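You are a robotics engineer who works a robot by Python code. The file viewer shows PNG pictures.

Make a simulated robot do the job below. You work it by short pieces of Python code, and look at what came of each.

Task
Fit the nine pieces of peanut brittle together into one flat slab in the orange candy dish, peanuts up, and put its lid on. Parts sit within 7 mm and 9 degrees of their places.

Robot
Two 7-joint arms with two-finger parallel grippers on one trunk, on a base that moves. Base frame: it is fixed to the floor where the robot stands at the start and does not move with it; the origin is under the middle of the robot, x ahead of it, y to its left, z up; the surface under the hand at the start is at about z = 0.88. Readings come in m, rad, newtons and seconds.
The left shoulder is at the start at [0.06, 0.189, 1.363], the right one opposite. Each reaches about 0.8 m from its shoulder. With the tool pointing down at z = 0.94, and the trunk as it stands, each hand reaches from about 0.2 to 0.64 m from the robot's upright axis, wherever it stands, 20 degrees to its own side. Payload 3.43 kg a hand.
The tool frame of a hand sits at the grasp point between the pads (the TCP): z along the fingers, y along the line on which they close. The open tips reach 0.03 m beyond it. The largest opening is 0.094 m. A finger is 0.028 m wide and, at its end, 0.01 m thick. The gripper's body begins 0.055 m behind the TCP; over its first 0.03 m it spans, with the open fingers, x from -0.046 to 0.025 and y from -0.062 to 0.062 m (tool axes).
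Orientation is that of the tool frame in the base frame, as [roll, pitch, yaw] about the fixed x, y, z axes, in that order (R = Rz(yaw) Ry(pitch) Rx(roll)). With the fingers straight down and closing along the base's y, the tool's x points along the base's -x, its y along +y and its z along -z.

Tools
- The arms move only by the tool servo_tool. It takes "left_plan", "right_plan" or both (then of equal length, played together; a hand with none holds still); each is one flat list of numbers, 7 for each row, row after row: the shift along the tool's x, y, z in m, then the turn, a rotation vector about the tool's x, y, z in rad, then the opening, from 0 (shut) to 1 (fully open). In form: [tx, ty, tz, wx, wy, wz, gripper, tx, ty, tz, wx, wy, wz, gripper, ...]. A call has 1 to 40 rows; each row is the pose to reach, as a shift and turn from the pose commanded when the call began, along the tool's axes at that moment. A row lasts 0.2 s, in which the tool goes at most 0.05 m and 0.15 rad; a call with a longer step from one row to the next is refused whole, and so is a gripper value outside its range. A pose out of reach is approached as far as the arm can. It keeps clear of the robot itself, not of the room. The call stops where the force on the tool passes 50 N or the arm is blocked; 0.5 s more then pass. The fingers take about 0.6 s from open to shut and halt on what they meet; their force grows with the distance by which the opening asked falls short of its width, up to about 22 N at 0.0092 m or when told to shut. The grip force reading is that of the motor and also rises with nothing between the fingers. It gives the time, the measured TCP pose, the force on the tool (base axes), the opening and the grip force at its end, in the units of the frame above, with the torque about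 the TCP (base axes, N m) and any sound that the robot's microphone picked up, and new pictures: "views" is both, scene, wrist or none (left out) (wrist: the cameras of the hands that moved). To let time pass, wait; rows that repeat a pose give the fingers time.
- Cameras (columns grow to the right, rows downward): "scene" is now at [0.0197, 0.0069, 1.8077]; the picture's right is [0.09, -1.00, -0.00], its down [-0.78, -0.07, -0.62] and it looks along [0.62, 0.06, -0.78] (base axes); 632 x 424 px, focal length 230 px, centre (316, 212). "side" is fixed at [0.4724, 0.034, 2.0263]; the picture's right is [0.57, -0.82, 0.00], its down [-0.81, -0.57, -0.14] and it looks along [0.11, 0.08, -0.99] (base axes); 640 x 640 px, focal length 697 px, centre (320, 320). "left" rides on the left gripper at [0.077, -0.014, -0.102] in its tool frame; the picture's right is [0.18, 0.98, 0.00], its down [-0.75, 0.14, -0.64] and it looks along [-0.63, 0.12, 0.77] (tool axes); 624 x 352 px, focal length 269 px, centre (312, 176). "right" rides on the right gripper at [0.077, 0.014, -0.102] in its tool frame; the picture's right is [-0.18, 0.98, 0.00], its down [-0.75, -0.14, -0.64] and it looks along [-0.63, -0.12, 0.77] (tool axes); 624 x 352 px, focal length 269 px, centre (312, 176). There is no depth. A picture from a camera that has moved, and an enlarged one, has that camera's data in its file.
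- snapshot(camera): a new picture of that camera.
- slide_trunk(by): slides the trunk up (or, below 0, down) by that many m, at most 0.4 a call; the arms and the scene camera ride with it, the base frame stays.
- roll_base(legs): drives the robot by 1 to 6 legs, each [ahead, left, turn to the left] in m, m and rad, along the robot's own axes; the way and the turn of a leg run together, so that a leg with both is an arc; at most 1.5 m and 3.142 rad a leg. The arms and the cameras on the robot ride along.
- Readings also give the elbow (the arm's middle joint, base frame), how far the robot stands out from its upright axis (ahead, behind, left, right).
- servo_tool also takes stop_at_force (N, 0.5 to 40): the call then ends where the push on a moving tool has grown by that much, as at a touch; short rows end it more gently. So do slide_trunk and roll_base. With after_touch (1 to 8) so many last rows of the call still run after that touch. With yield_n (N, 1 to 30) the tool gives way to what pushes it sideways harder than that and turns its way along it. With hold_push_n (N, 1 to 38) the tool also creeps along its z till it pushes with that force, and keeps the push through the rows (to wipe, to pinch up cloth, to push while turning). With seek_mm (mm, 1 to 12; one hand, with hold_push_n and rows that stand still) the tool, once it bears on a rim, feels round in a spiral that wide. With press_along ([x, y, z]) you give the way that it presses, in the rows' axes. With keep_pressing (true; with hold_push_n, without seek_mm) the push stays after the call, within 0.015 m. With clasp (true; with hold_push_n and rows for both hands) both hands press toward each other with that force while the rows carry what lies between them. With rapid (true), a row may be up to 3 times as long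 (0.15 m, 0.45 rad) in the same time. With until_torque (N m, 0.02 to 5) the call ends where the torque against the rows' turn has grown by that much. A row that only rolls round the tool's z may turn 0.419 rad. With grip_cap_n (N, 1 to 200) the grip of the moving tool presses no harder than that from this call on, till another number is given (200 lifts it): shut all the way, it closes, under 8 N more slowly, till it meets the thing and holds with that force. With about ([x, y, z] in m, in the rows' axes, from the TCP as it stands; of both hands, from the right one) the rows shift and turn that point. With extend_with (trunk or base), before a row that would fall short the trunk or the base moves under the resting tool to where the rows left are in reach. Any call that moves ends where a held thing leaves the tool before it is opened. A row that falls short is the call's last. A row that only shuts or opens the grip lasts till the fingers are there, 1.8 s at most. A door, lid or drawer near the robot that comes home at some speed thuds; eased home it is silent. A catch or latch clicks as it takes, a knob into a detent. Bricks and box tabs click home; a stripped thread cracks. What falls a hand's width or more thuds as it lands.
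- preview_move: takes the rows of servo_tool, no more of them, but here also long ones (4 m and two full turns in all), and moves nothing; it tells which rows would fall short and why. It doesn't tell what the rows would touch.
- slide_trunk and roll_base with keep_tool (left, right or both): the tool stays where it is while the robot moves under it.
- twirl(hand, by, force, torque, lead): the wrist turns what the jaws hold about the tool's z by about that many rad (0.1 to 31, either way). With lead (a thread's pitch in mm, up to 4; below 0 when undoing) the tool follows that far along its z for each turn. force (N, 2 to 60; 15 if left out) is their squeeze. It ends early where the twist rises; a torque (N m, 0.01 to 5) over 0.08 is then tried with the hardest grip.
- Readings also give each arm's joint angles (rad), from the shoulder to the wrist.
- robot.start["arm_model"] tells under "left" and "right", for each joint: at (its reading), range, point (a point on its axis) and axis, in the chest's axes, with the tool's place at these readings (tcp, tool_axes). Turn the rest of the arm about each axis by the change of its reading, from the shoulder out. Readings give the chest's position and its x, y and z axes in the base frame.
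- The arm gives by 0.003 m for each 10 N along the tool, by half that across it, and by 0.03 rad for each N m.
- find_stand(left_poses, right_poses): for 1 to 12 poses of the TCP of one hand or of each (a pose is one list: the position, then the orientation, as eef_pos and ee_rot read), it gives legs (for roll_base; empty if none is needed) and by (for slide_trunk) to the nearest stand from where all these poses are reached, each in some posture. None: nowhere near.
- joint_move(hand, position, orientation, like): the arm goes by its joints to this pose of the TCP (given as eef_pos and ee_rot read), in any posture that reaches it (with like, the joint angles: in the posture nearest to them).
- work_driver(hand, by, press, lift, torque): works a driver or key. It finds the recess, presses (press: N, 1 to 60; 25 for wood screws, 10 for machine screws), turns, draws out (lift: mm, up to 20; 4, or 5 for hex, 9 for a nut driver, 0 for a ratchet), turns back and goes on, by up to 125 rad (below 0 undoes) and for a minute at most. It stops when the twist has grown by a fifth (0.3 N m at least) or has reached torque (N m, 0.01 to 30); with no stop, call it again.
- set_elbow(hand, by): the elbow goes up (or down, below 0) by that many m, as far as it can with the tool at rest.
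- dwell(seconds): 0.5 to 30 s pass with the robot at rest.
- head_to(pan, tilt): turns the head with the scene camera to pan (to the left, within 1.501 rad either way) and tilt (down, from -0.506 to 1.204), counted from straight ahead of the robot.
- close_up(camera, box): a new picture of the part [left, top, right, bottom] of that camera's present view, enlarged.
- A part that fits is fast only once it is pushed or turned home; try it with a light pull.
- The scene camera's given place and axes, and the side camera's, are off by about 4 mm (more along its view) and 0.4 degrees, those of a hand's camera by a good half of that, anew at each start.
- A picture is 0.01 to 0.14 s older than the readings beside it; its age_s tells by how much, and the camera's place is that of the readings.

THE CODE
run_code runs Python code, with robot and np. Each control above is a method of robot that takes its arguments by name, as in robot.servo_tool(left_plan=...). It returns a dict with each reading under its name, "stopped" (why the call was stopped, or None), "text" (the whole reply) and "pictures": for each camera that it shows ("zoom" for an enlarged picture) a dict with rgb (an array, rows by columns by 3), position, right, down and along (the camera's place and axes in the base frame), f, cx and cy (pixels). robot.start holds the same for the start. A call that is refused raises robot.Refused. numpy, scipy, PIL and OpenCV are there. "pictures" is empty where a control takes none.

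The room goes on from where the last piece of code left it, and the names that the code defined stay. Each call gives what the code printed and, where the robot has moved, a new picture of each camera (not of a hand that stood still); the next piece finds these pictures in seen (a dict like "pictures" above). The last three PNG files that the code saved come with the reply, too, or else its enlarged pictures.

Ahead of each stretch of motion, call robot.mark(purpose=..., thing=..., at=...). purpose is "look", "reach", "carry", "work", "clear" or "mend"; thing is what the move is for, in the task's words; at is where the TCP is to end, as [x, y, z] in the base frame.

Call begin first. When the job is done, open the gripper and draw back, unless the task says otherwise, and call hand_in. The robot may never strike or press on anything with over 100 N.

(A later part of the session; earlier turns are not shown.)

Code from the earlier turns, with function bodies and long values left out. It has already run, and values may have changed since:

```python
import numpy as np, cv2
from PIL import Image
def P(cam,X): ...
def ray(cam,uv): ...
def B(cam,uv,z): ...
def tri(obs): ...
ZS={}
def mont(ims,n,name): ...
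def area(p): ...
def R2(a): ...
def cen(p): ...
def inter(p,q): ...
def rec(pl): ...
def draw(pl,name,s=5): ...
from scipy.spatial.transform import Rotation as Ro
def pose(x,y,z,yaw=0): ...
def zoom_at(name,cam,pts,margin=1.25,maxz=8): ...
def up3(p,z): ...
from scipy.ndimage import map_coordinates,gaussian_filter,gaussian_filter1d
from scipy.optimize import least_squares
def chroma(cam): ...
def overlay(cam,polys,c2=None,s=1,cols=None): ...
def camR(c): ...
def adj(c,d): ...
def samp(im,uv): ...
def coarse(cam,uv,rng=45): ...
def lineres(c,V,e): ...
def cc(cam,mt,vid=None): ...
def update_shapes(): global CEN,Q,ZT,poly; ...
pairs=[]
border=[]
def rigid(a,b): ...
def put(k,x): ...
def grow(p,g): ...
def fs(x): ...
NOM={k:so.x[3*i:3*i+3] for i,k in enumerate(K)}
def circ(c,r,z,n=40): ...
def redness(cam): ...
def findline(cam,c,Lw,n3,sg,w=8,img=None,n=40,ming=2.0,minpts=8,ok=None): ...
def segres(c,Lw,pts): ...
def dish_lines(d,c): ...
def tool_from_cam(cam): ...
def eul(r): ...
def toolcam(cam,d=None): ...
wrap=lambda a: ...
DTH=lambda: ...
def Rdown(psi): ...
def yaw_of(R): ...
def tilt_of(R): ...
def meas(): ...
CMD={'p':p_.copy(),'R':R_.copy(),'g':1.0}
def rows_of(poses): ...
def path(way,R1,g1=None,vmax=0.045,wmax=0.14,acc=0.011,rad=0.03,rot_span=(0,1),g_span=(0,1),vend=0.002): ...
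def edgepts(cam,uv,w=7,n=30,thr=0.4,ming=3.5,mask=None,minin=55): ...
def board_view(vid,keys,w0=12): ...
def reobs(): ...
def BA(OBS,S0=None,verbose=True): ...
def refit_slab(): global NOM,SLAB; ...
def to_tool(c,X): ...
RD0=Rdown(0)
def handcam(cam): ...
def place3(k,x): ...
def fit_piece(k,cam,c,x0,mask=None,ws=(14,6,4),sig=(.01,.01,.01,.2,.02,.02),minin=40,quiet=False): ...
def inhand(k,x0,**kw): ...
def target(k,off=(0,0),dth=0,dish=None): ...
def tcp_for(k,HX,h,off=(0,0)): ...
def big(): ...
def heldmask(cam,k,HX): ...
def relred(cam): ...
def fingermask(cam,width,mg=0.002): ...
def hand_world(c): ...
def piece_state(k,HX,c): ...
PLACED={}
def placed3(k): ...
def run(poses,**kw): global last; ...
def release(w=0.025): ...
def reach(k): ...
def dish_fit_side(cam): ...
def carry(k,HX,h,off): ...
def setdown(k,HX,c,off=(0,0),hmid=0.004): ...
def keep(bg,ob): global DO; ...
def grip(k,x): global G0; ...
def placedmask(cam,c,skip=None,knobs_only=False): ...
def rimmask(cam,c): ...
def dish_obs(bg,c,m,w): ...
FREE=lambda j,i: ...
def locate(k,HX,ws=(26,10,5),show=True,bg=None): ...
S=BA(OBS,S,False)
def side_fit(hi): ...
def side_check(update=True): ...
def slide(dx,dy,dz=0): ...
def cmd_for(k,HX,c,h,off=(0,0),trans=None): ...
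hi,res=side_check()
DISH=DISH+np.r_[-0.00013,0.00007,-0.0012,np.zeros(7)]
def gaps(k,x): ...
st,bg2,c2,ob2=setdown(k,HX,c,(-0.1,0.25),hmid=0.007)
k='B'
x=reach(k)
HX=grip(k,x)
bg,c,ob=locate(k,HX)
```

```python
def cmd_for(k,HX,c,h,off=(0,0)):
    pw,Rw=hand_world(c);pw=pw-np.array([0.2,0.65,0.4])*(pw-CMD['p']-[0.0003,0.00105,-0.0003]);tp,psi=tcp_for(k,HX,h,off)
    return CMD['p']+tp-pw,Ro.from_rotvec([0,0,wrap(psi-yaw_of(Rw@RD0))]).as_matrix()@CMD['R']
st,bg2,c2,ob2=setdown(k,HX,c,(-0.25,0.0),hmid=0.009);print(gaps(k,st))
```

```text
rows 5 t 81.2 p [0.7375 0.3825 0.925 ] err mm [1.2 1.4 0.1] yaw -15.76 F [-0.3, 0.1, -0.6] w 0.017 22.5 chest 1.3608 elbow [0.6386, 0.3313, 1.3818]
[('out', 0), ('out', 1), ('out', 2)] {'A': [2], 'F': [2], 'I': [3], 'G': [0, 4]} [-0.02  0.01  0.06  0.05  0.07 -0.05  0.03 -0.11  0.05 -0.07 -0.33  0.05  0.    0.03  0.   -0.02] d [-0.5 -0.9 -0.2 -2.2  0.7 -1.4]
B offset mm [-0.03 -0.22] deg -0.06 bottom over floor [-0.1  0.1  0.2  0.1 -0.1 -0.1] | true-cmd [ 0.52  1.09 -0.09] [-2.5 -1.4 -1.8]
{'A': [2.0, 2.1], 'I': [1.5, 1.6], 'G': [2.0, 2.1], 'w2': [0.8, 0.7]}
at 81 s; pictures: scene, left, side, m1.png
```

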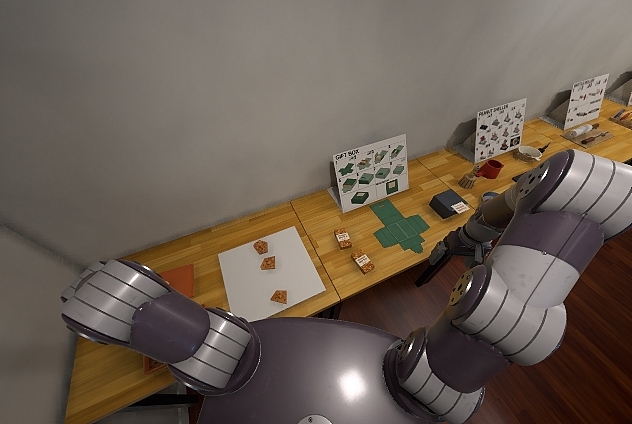

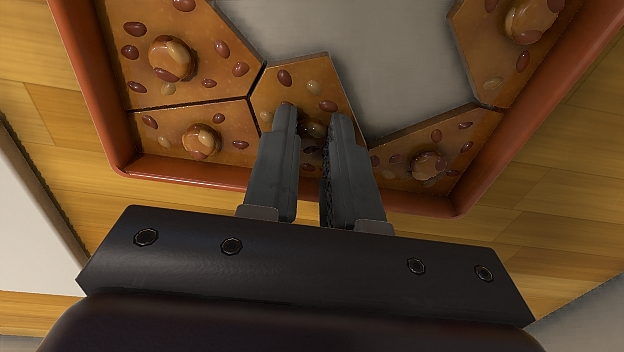

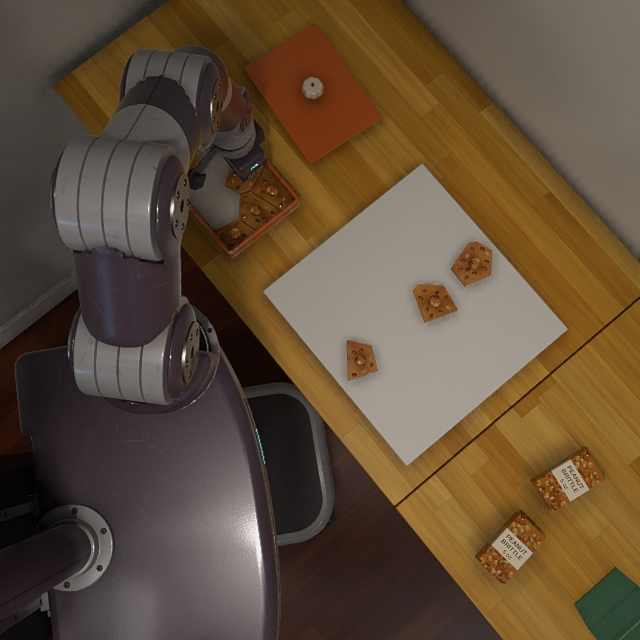

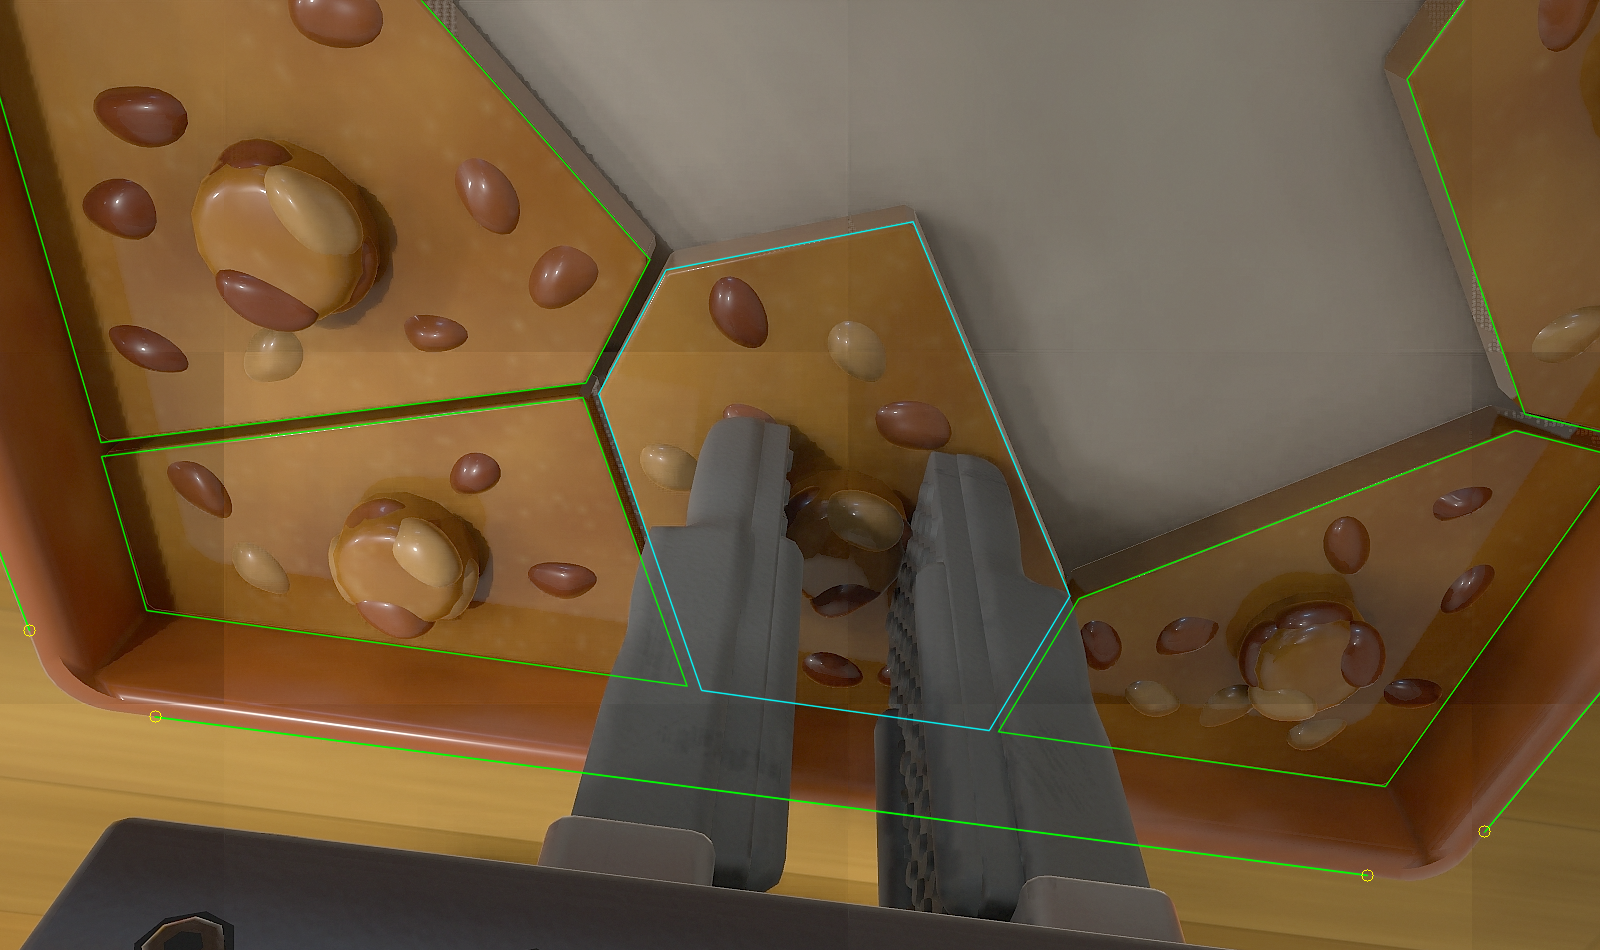

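```python
PLACED[k]=st;BB=np.array([0.0003,0.0,0.0002])
release(0.025);k='C';x=reach(k)
assert np.abs(x[:2]).max()<0.003 and -0.0335<x[2]<-0.0295
hi,res=side_check();print(gaps(k,NOM[k]))
HX=grip(k,x);carry(k,HX,0.0135,(0.5,-3.5));bg,c,ob=locate(k,HX);piece_state(k,HX,c)
```

```text
rows 1 t 81.7 p [0.7371 0.3823 0.925 ] err mm [0.7 1.3 0.2] yaw -15.79 F [0.2, 0.1, 0.9] w 0.0251 0.0 chest 1.3608 elbow [0.6386, 0.3313, 1.3818]
rows 16 t 85.5 p [ 0.8261 -0.0254  0.9317] err mm [1.2 0.3 1.6] yaw -17.9 F [0.0, 0.0, 0.0] w 0.033 0.1 chest 1.3633 elbow [0.6638, 0.0754, 1.3359]
C edges [0, 2, 3, 4, 5] xyz [  0.07   0.13 -31.8 ] ang [17.89  0.05 -0.12] sd [0.1  0.06 0.21] [0.16 0.21 0.18] maxres 0.06
dish moved mm,mrad [ 0.03 -0.01  0.37] 2
A side offset [-0.35  0.07] -0.01 | had [-0.47  0.03]
F side offset [-0.82  0.22] 0.2 | had [-0.82  0.23]
E side offset [-0.31  0.3 ] -0.38 | had [-0.3  0.3]
I side offset [-0.21 -0.36] -0.03 | had [-0.33 -0.35]
G side offset [-0.3   0.01] 0.1 | had [-0.1   0.27]
B side offset [-0.01 -0.52] -0.05 | had [-0.03 -0.22]
{'B': [2.3, 2.2], 'G': [1.6, 1.5], 'E': [2.2, 2.1], 'w3': [0.9, 1.0]}
rows 1 t 86.0 p [ 0.8259 -0.0254  0.9319] err mm [1.1 0.3 1.7] yaw -17.89 F [-0.2, -0.2, 0.0] w 0.0169 21.4 chest 1.3633 elbow [0.6673, 0.0702, 1.3359]
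C edges [0, 2, 4, 5] xyz [  0.13  -0.14 -31.77] ang [17.87  0.05 -0.22] sd [0.1  0.06 0.22] [0.16 0.22 0.18] maxres 0.04
[[25.0, -63.0, 51.0], [13.0, -33.0, 51.0], [4.0, -9.0, 47.0], [0.0, -0.0, 29.0], [0.0, 0.0, 13.0], [0.0, 0.0, 4.0], [0.0, 0.0, 0.0]]
rows 18 t 90.0 p [0.6668 0.3758 0.9389] err mm [ 1.6  1.  -0.2] yaw -15.43 F [0.1, -0.3, -0.2] w 0.0169 22.2 chest 1.3594 elbow [0.6038, 0.3366, 1.4089]
[('out', 0), ('out', 2)] {'F': [2, 3], 'E': [1], 'I': [3]} [-0.02  0.05  0.1  -0.01  0.07 -0.1   0.28 -0.29 -0.09  0.05 -0.15  0.03] d [-0.1 -1.2 -0.6 -1.2  0.5 -1.2]
C offset mm [ 0.62 -3.75] deg -0.07 bottom over floor [13.  13.4 13.4 13.5 13.4 13.1] | true-cmd [ 0.5   1.12 -0.42] [-2.2 -2.1 -1.2]
at 90 s; pictures: scene, left, side, m3.png, m2.png, m1.png
```

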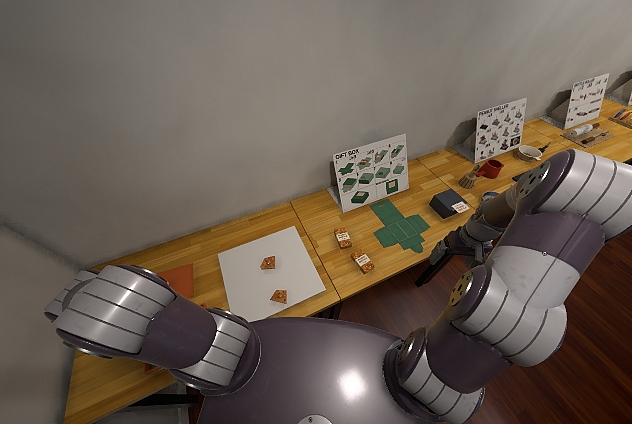

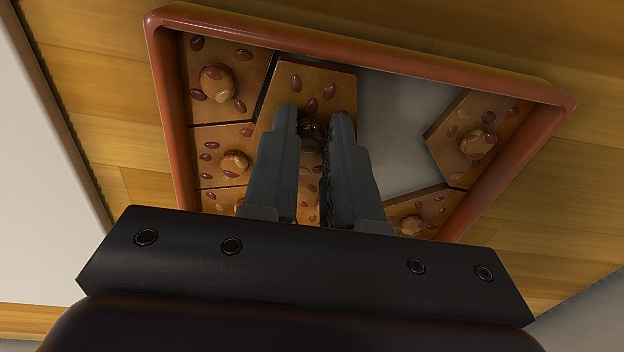

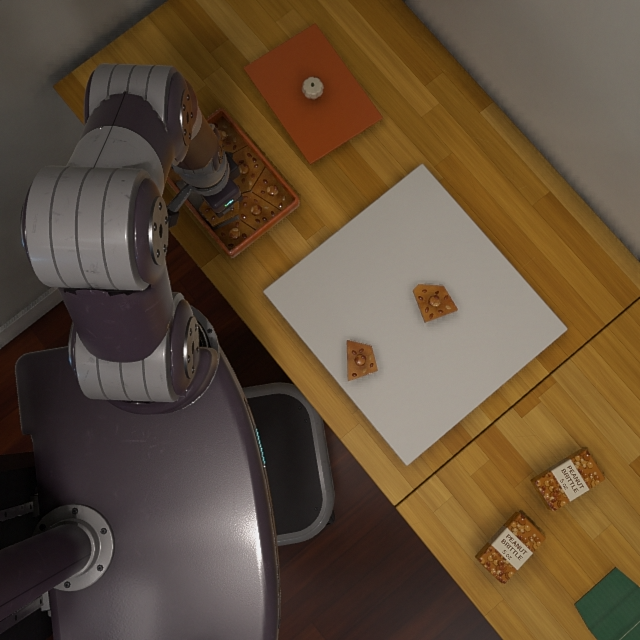

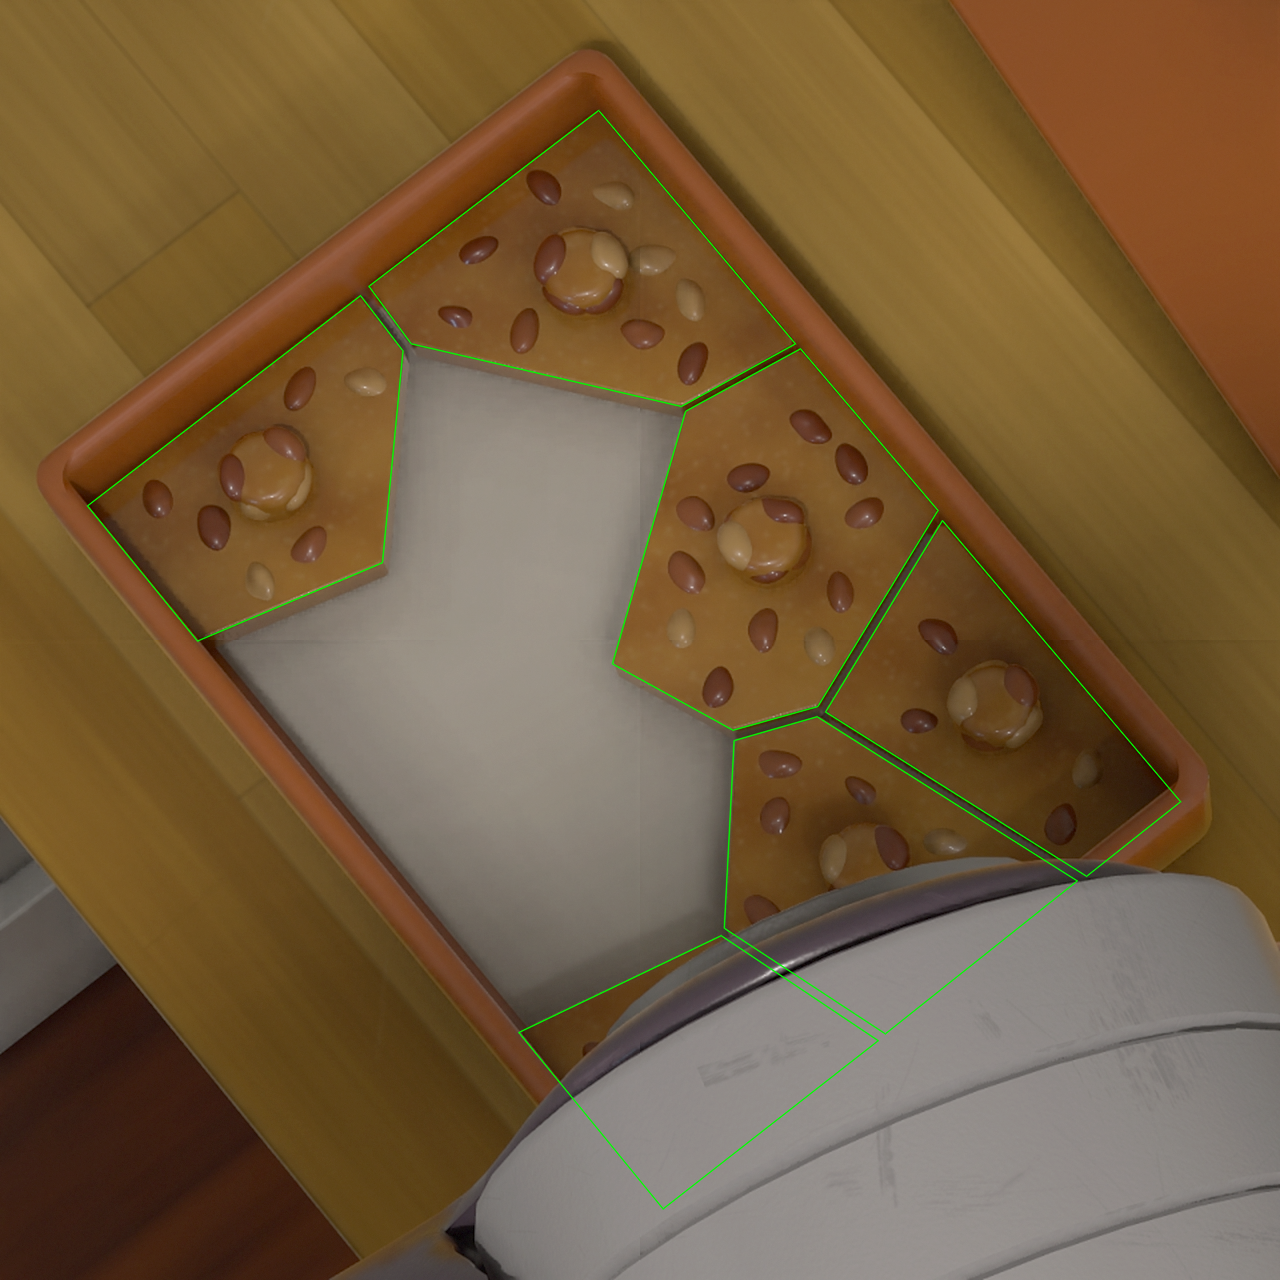

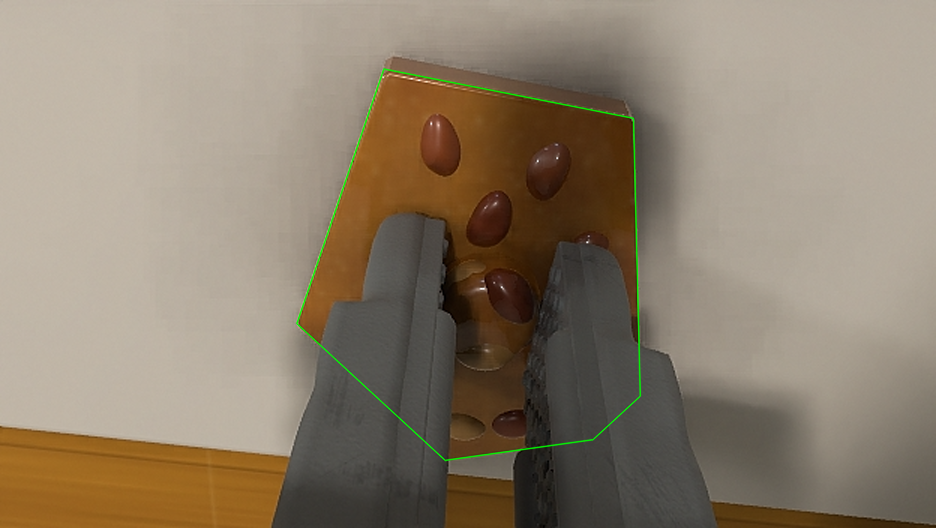

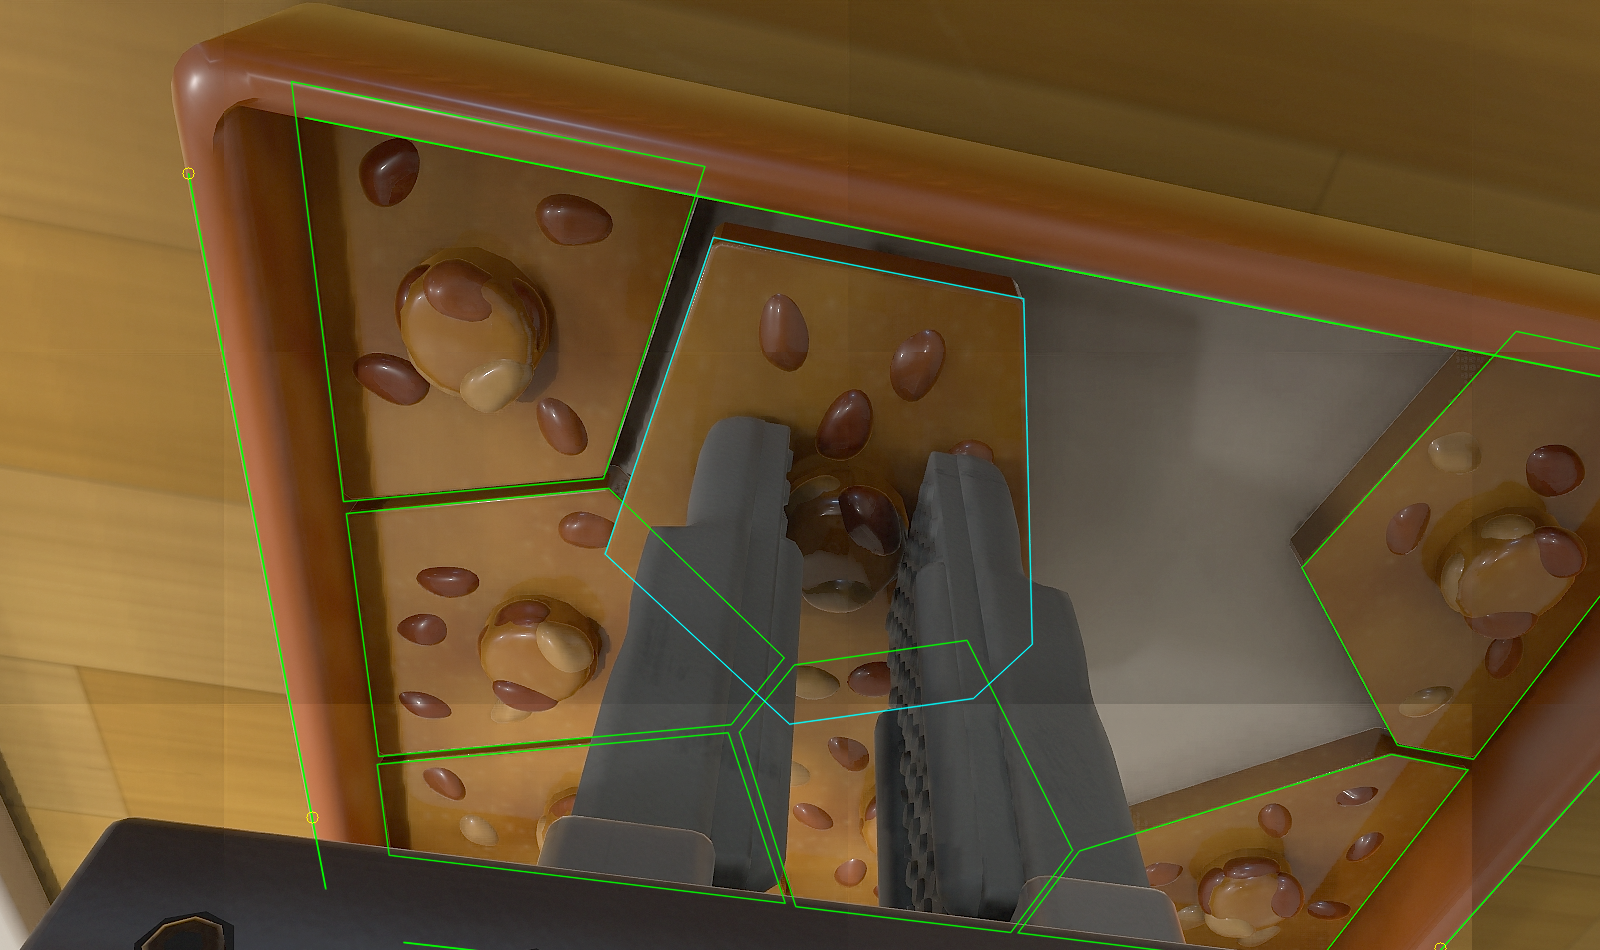

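```python
st,bg2,c2,ob2=setdown(k,HX,c,(-0.3,0.1),hmid=0.011);print(gaps(k,st))
```

```text
rows 5 t 91.4 p [0.6614 0.3757 0.9247] err mm [ 0.   0.8 -0.8] yaw -15.41 F [-0.6, -0.2, 0.4] w 0.0169 22.4 chest 1.3594 elbow [0.6035, 0.3366, 1.394]
[('out', 0), ('out', 2), ('in', 3)] {'F': [2, 3], 'E': [1], 'I': [3]} [-0.32  0.03 -0.03  0.02  0.18 -0.12  0.   -0.05  0.39 -0.07  0.11  0.05 -0.05  0.08] d [-1.   0.8  0.1 -2.9  3.6 -3.3]
C offset mm [-1.01 -0.62] deg 0.16 bottom over floor [-0.2  0.   0.1  0.1 -0.  -0.3] | true-cmd [ 0.92  0.21 -0.14] [-0.6 -1.3  1.6]
{'B': [2.2, 2.0], 'G': [0.6, 0.4], 'E': [1.4, 1.2], 'w3': [1.6, 1.5]}
at 91 s; pictures: scene, left, side, m1.png
```

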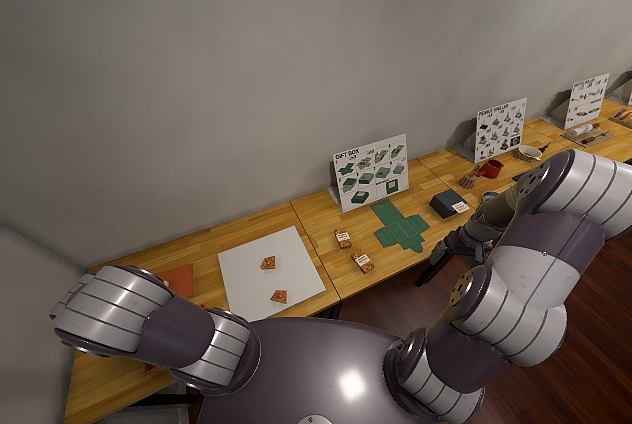

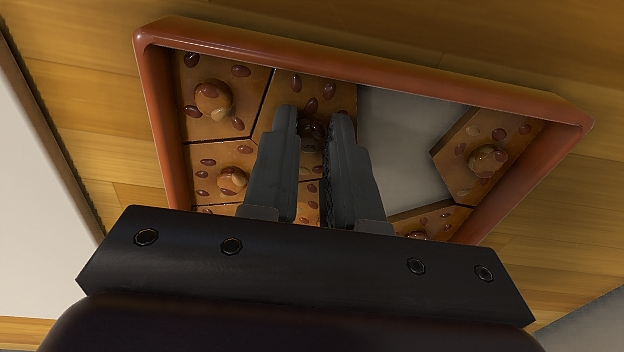

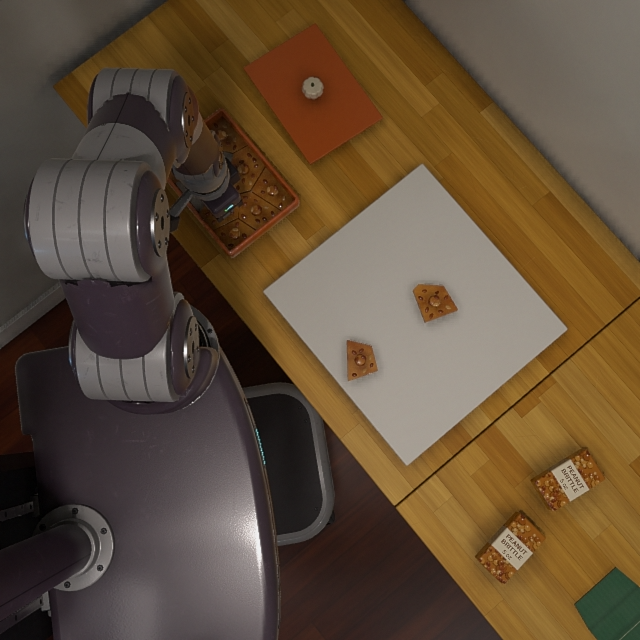

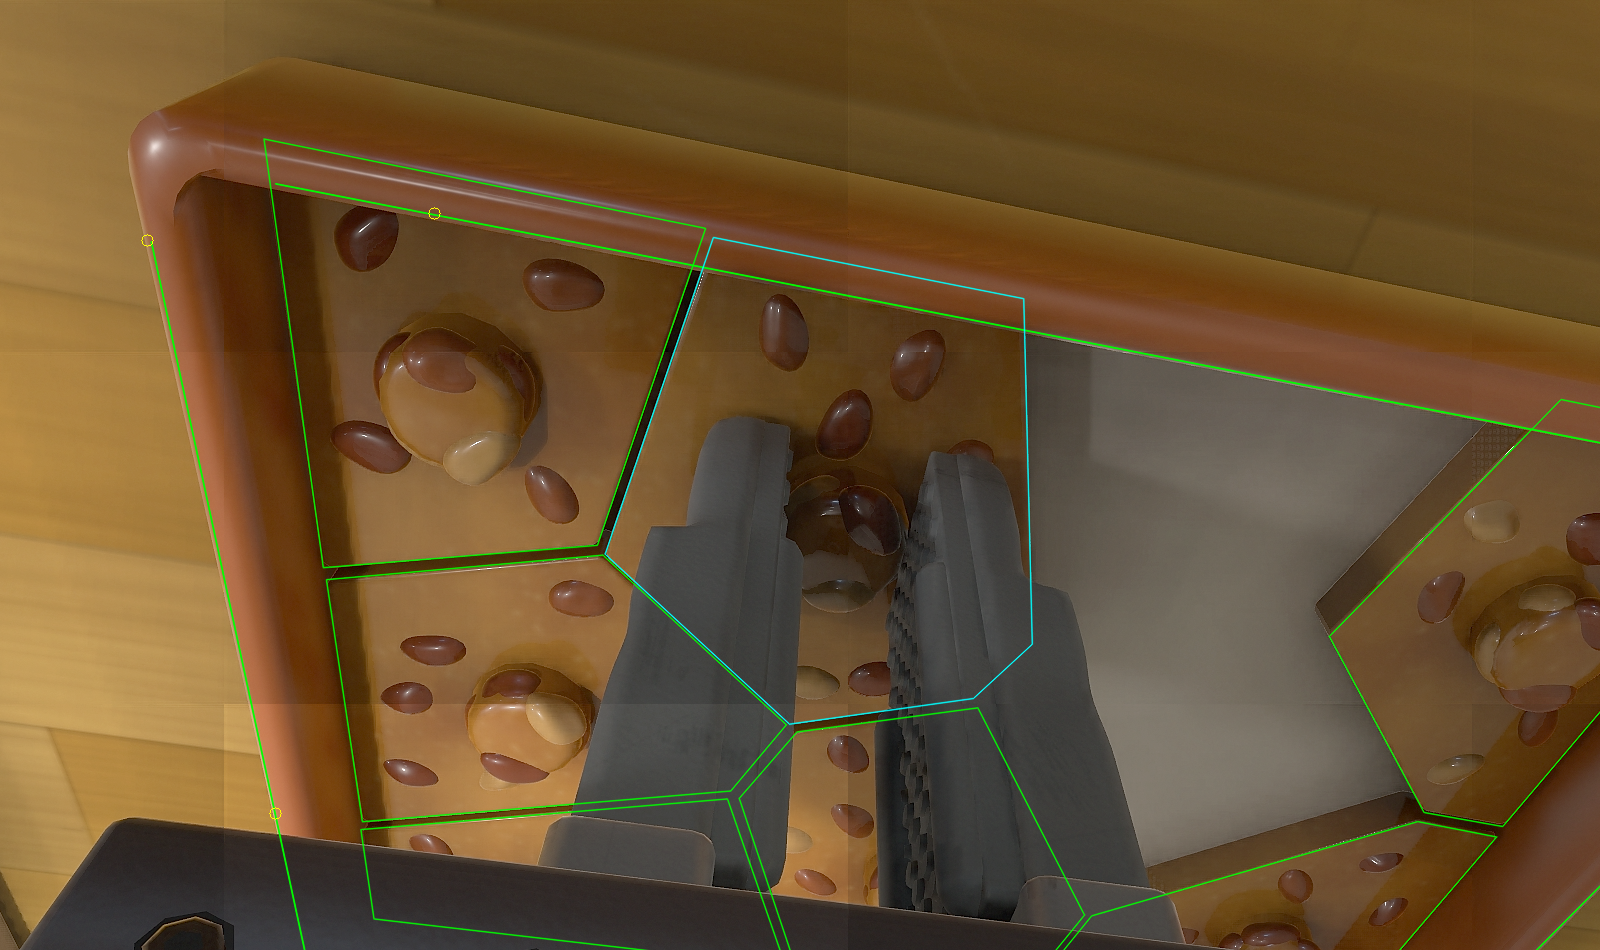

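```python
PLACED[k]=st;BB=np.array([0.0005,0.0,0.0000])
release(0.025);k='H';x=reach(k)
assert np.abs(x[:2]).max()<0.003 and -0.0335<x[2]<-0.0295
hi,res=side_check();print(gaps(k,NOM[k]))
HX=grip(k,x);carry(k,HX,0.0135,(-0.8,-3.2));bg,c,ob=locate(k,HX);piece_state(k,HX,c)
```

```text
rows 1 t 92.0 p [0.6612 0.376  0.9251] err mm [-0.2  1.2 -0.4] yaw -15.42 F [-0.4, -0.2, -0.2] w 0.0253 0.1 chest 1.3594 elbow [0.6035, 0.3366, 1.394]
rows 15 t 96.1 p [0.585  0.0372 0.9309] err mm [0.8 0.1 0.6] yaw -53.52 F [-0.3, 0.4, 0.2] w 0.0342 0.0 chest 1.3591 elbow [0.584, 0.0392, 1.41]
H edges [1, 3] xyz [  0.58  -0.57 -31.44] ang [53.57 -0.    0.  ] sd [0.94 3.48 2.14] [0.16 0.22 0.23] maxres 0.0
dish moved mm,mrad [0.02 0.   0.53] 2
A side offset [-0.27  0.02] -0.14 | had [-0.47  0.03]
F side offset [-0.82  0.23] 0.2 | had [-0.82  0.23]
E side offset [-0.27  0.21] -0.16 | had [-0.3  0.3]
I side offset [-0.21 -0.34] 0.03 | had [-0.33 -0.35]
G side offset [-0.32 -0.02] 0.08 | had [-0.1   0.27]
B side offset [-0.   -0.49] -0.07 | had [-0.01 -0.52]
C side offset [-0.93 -0.67] -0.06 | had [-1.01 -0.62]
{'C': [2.9, 2.8], 'F': [0.9, 0.9], 'w3': [0.9, 1.1]}
rows 1 t 96.7 p [0.5844 0.0368 0.9304] err mm [ 0.3 -0.3  0.1] yaw -53.51 F [-0.7, -0.2, 0.3] w 0.017 21.9 chest 1.3591 elbow [0.5837, 0.0405, 1.4068]
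H edges [0, 1, 2, 3] xyz [  0.72  -0.09 -30.84] ang [53.53 -0.    0.03] sd [0.14 0.08 0.21] [0.16 0.23 0.17] maxres 0.03
[[-14.0, -69.0, 52.0], [-7.0, -36.0, 52.0], [-2.0, -10.0, 48.0], [-0.0, -0.0, 29.0], [0.0, 0.0, 14.0], [0.0, 0.0, 4.0], [0.0, 0.0, 0.0]]
rows 17 t 101.3 p [0.6659 0.428  0.937 ] err mm [ 1.7  0.7 -1.2] yaw -15.67 F [0.9, -0.1, -0.6] w 0.017 22.1 chest 1.3626 elbow [0.639, 0.4069, 1.4173]
[('out', 0), ('out', 2), ('in', 3)] {} [-0.02  0.04  0.02 -0.01  0.01  0.  ] d [-0.   0.1 -0.9 -1.5 -0.8  0. ]
H offset mm [-1.04 -4.41] deg -0.08 bottom over floor [13.1 13.3 13.5 13.3] | true-cmd [ 1.31  0.58 -0.4 ] [-4.5 -3.1 -1.4]
at 101 s; pictures: scene, left, side, m3.png, m2.png, m1.png
```

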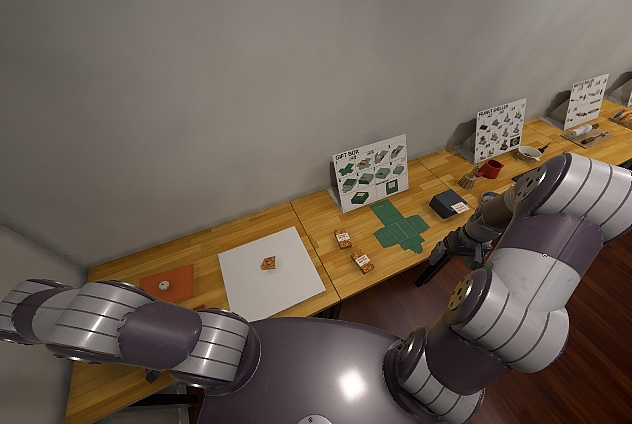

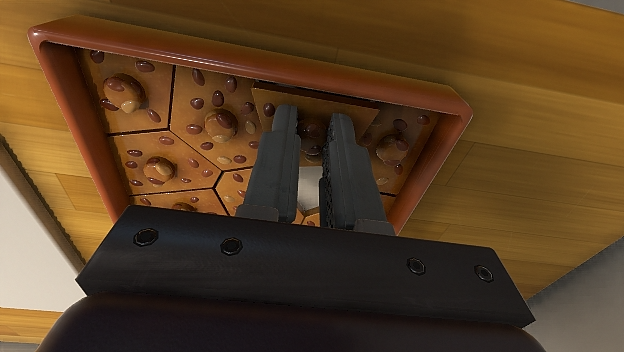

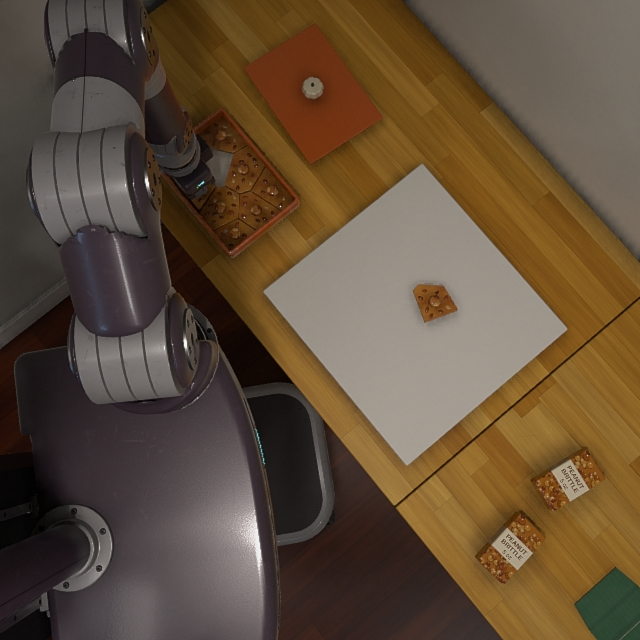

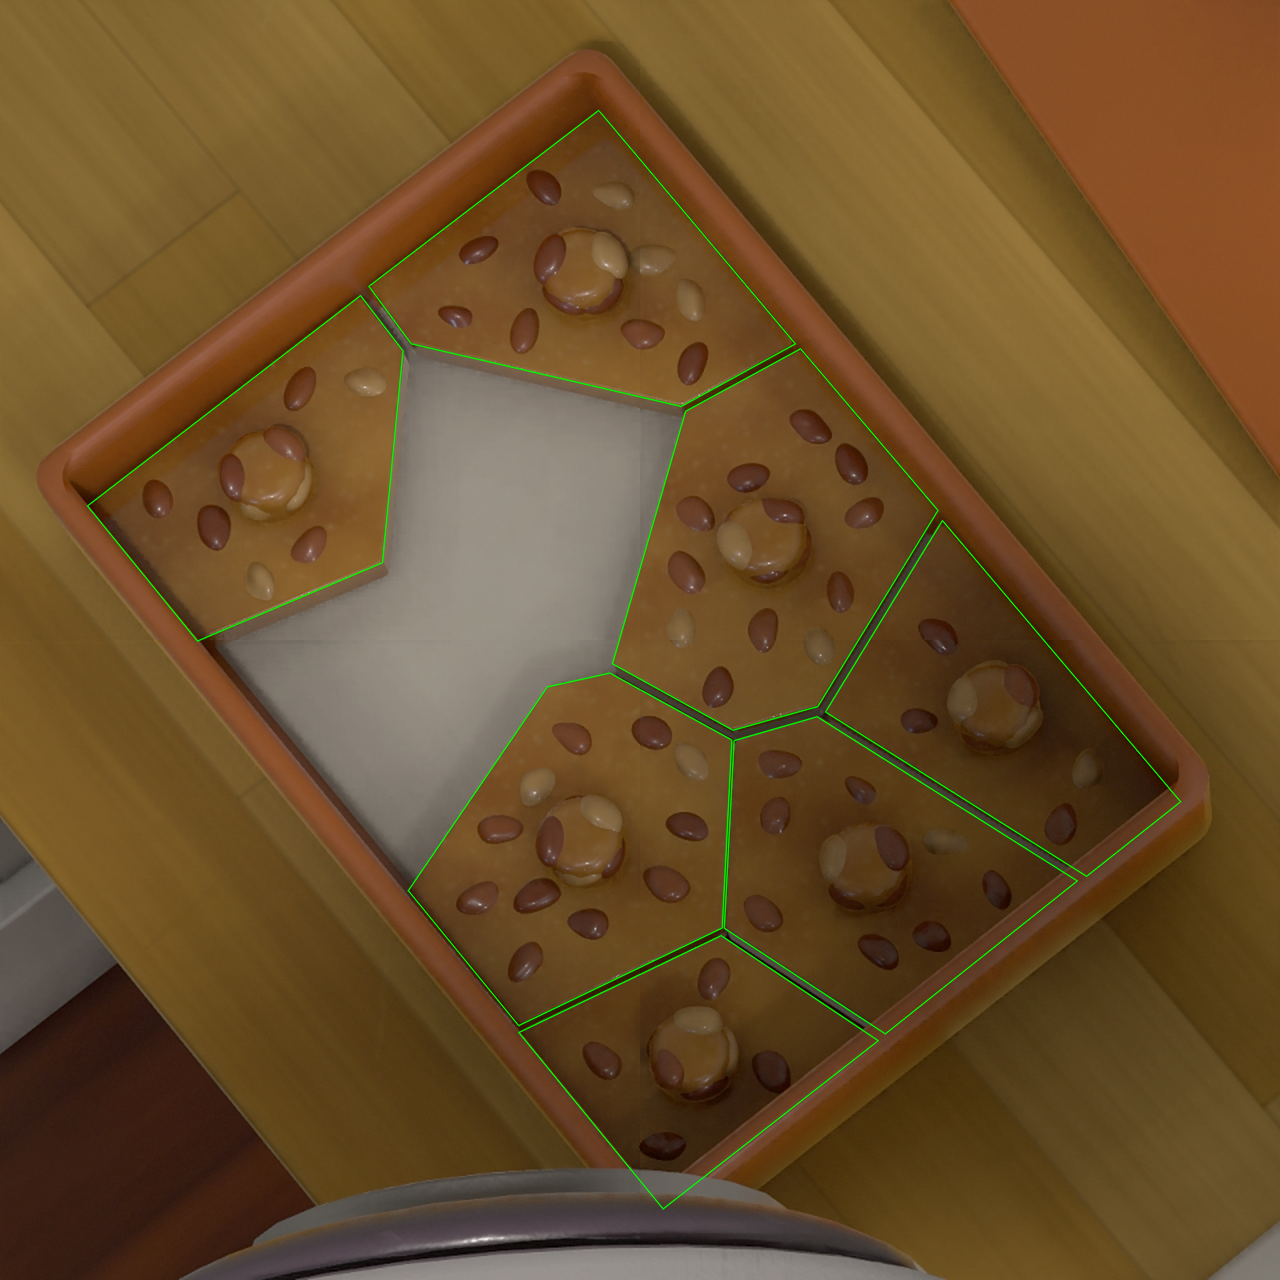

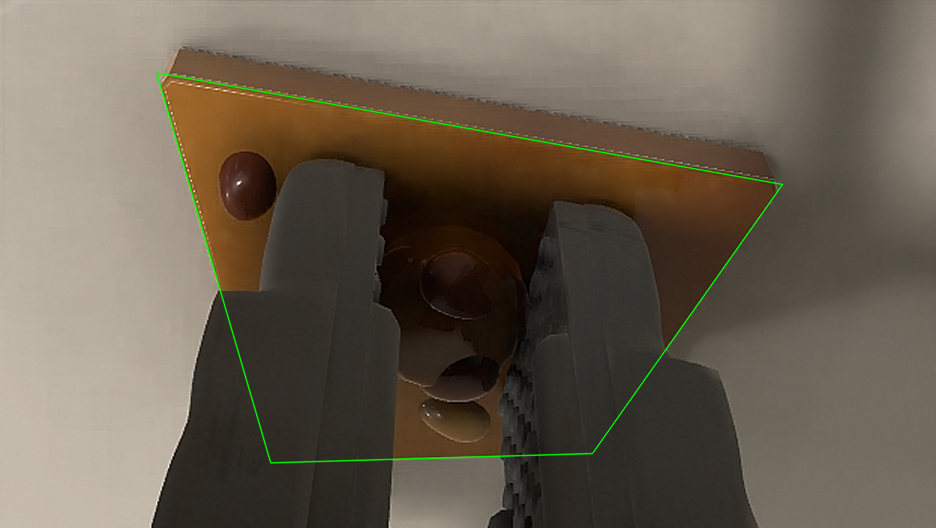

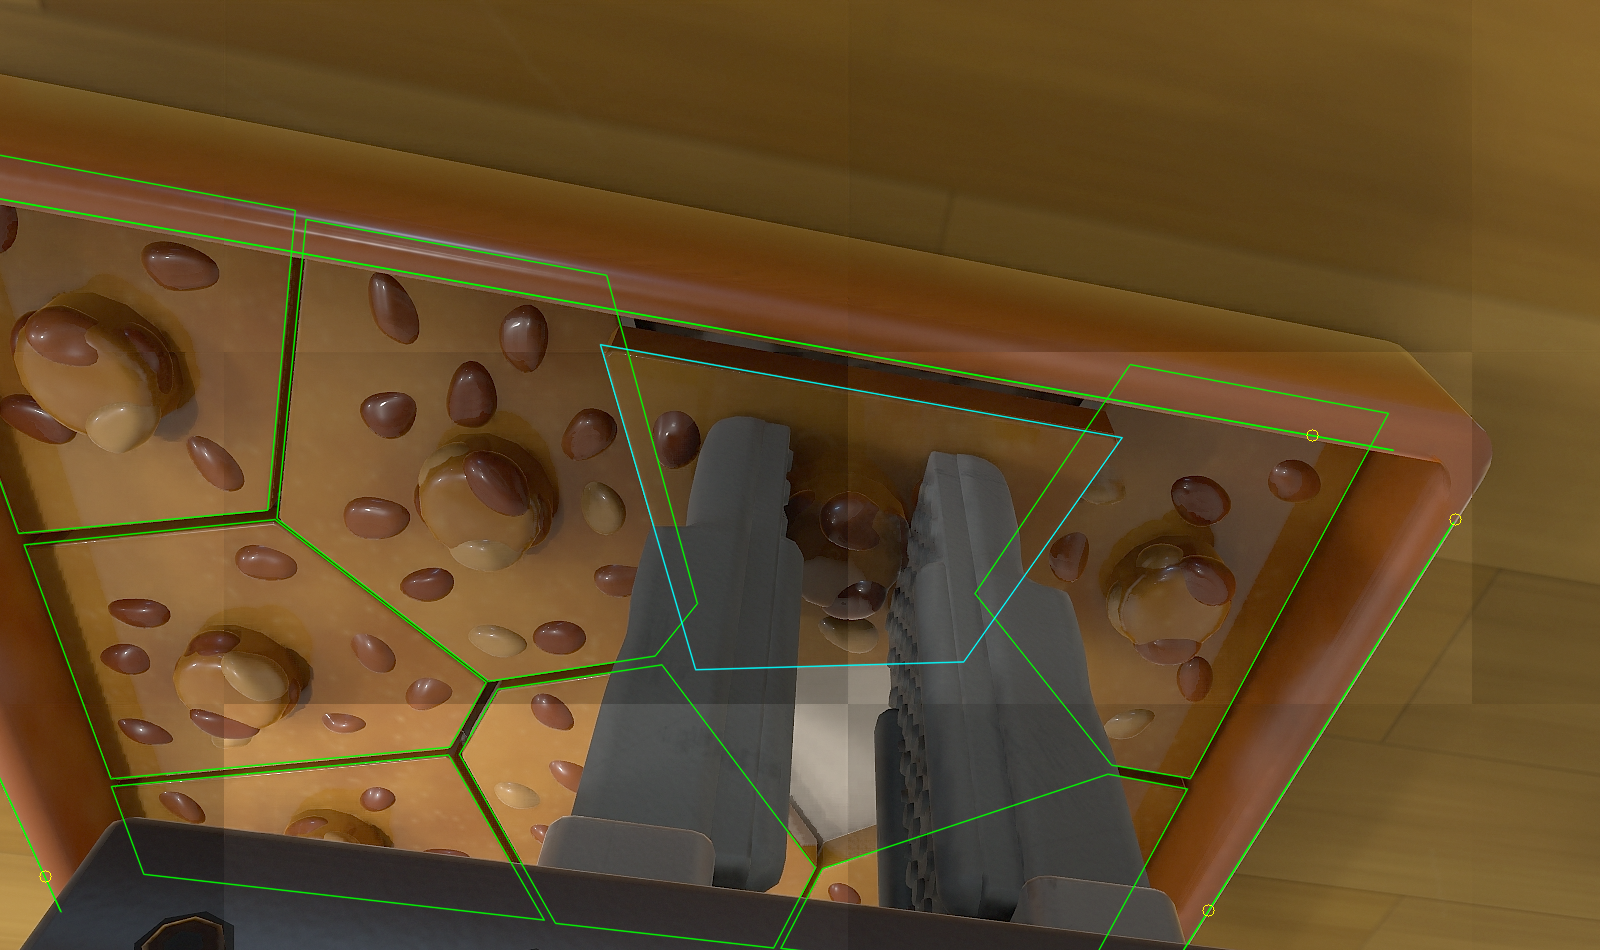

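```python
def seam_lines():
    out=[]
    for a,i,b,j in pairs:
        if a in PLACED and b in PLACED:
            p,q=placed3(a),placed3(b);L=np.array([(p[i]+q[(j+1)%len(q)])/2,(p[(i+1)%len(p)]+q[j])/2]);d=L[1]-L[0];d/=np.linalg.norm(d)
            out.append((a+b,L+np.array([d,-d])*0.002,np.array([-d[1],d[0]])))
    return out
def findseam(cam,c,Lw,m,w):
    if 'lr' not in cam: cam['lr']=gaussian_filter(cam['rgb'][...,0].astype(np.float32)-0.5*cam['rgb'][...,2],0.8)
    if ((Lw-c['position'])@c['along']).min()<0.02: return None
    img=np.where(m>0,np.nan,cam['lr']);uv=P(c,np.linspace(Lw[0],Lw[1],36));d=uv[-1]-uv[0];d/=np.linalg.norm(d);nn=np.array([d[1],-d[0]])
    s=np.arange(-w-9,w+9.01,0.25);T=[];O=[]
    for p in uv:
        pr=np.mean([samp(img,p+o*d+s[:,None]*nn) for o in(-1.5,0,1.5)],0)
        if np.isnan(pr).any(): continue
        j=pr.argmin();base=min(pr[:12].mean(),pr[-12:].mean())
        if pr[j]>0.6*base: continue
        lv=0.4*pr[j]+0.6*base;a=j;b=j
        while a>0 and pr[a]<lv:a-=1
        while b<len(s)-1 and pr[b]<lv:b+=1
        T.append((p-uv[0])@d);O.append((s[a]+s[b])/2)
    if len(T)<8: return None
    T=np.array(T);O=np.array(O);co=np.polyfit(T,O,1)
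    for _ in range(3):
        e=np.abs(O-np.polyval(co,T));g=e<max(0.5,2*np.median(e));co=np.polyfit(T[g],O[g],1)
    if np.median(e)>0.6: return None
    return np.array([uv[0]+t*d+np.polyval(co,t)*nn for t in (T[g].min(),T[g].max())])
def locate(k,HX,ws=(26,8,5),show=True,bg=None):
    bg=bg or big();m=heldmask(bg,k,HX);d=np.zeros(6)
    for it,w in enumerate(ws):
        c=adj(bg,S['left']+d);ob=[o for o in dish_obs(bg,c,m,w) if it==0 or o[0][0]!='in'];pe={}
        m2=m|rimmask(bg,c)|placedmask(bg,c,knobs_only=True)
        for j in PLACED:
            if ((placed3(j)-c['position'])@c['along']).min()<0.02: continue
            e=[q for q in edgepts(bg,P(c,placed3(j)),w=min(w,16),mask=m2,n=40,minin=35,ming=2.5) if FREE(j,q[0])]
            if e: pe[j]=e
        sm=[(nm,L,findseam(bg,c,L,m2,min(w,16))) for nm,L,_ in seam_lines()];sm=[q for q in sm if q[2] is not None]
        def f(d):
            c=adj(bg,S['left']+d);L={q[0]:q[1] for q in dish_lines(DISH,c)}
            return np.concatenate([segres(c,L[key],pts)/0.00015 for key,pts in ob]+[lineres(c,placed3(j),e)/0.00015 for j,e in pe.items()]+[segres(c,L_,pts)/0.00015 for _,L_,pts in sm]+[d/np.array([.0012]*3+[.003]*3)])
        so=least_squares(f,d,x_scale=0.001,loss='soft_l1');d=so.x
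    print([o[0] for o in ob],{j:[i for i,_ in e[::2]] for j,e in pe.items()},[q[0] for q in sm],(so.fun[:-6]*0.15).round(2),'d',(d*1000).round(1))
    c=adj(bg,S['left']+d)
    if show:
        im=overlay({'rgb':(255*(bg['rgb']/255.)**0.7).astype(np.uint8)},[q[1] for q in dish_lines(DISH,c) if q[4] and q[0][0]!='liner' and ((q[1]-c['position'])@c['along']).min()>0.005]+[placed3(j) for j in PLACED if ((placed3(j)-c['position'])@c['along']).min()>0.02],c)
        if k: im=overlay({'rgb':im},[place3(k,HX)],handcam(bg),cols=[(0,255,255)])
        Image.fromarray(im[:950,400:2000]).save('m1.png')
    return bg,c,ob
bg,c,ob=locate(k,HX,bg=bg);piece_state(k,HX,c);print(gaps(k,NOM[k]+[-1,-0.1,0]))
```

```text
[('out', 0), ('out', 2)] {} ['AG', 'AB', 'BG', 'BC', 'CG', 'CE', 'EG'] [-0.06 -0.02  0.03 -0.02  0.03 -0.12  0.08  0.04  0.    0.07  0.07  0.05  0.07  0.06 -0.09 -0.05 -0.02  0.03] d [-0.3 -0.1 -1.1 -1.8  0.1  1.1]
H offset mm [-1.18 -4.22] deg -0.09 bottom over floor [13.2 13.4 13.5 13.4] | true-cmd [ 1.07  0.46 -0.33] [-3.2 -3.5 -1.6]
{'C': [2.0, 1.8], 'F': [1.8, 1.9], 'w3': [1.0, 1.2]}
at 101 s; pictures: m1.png
```

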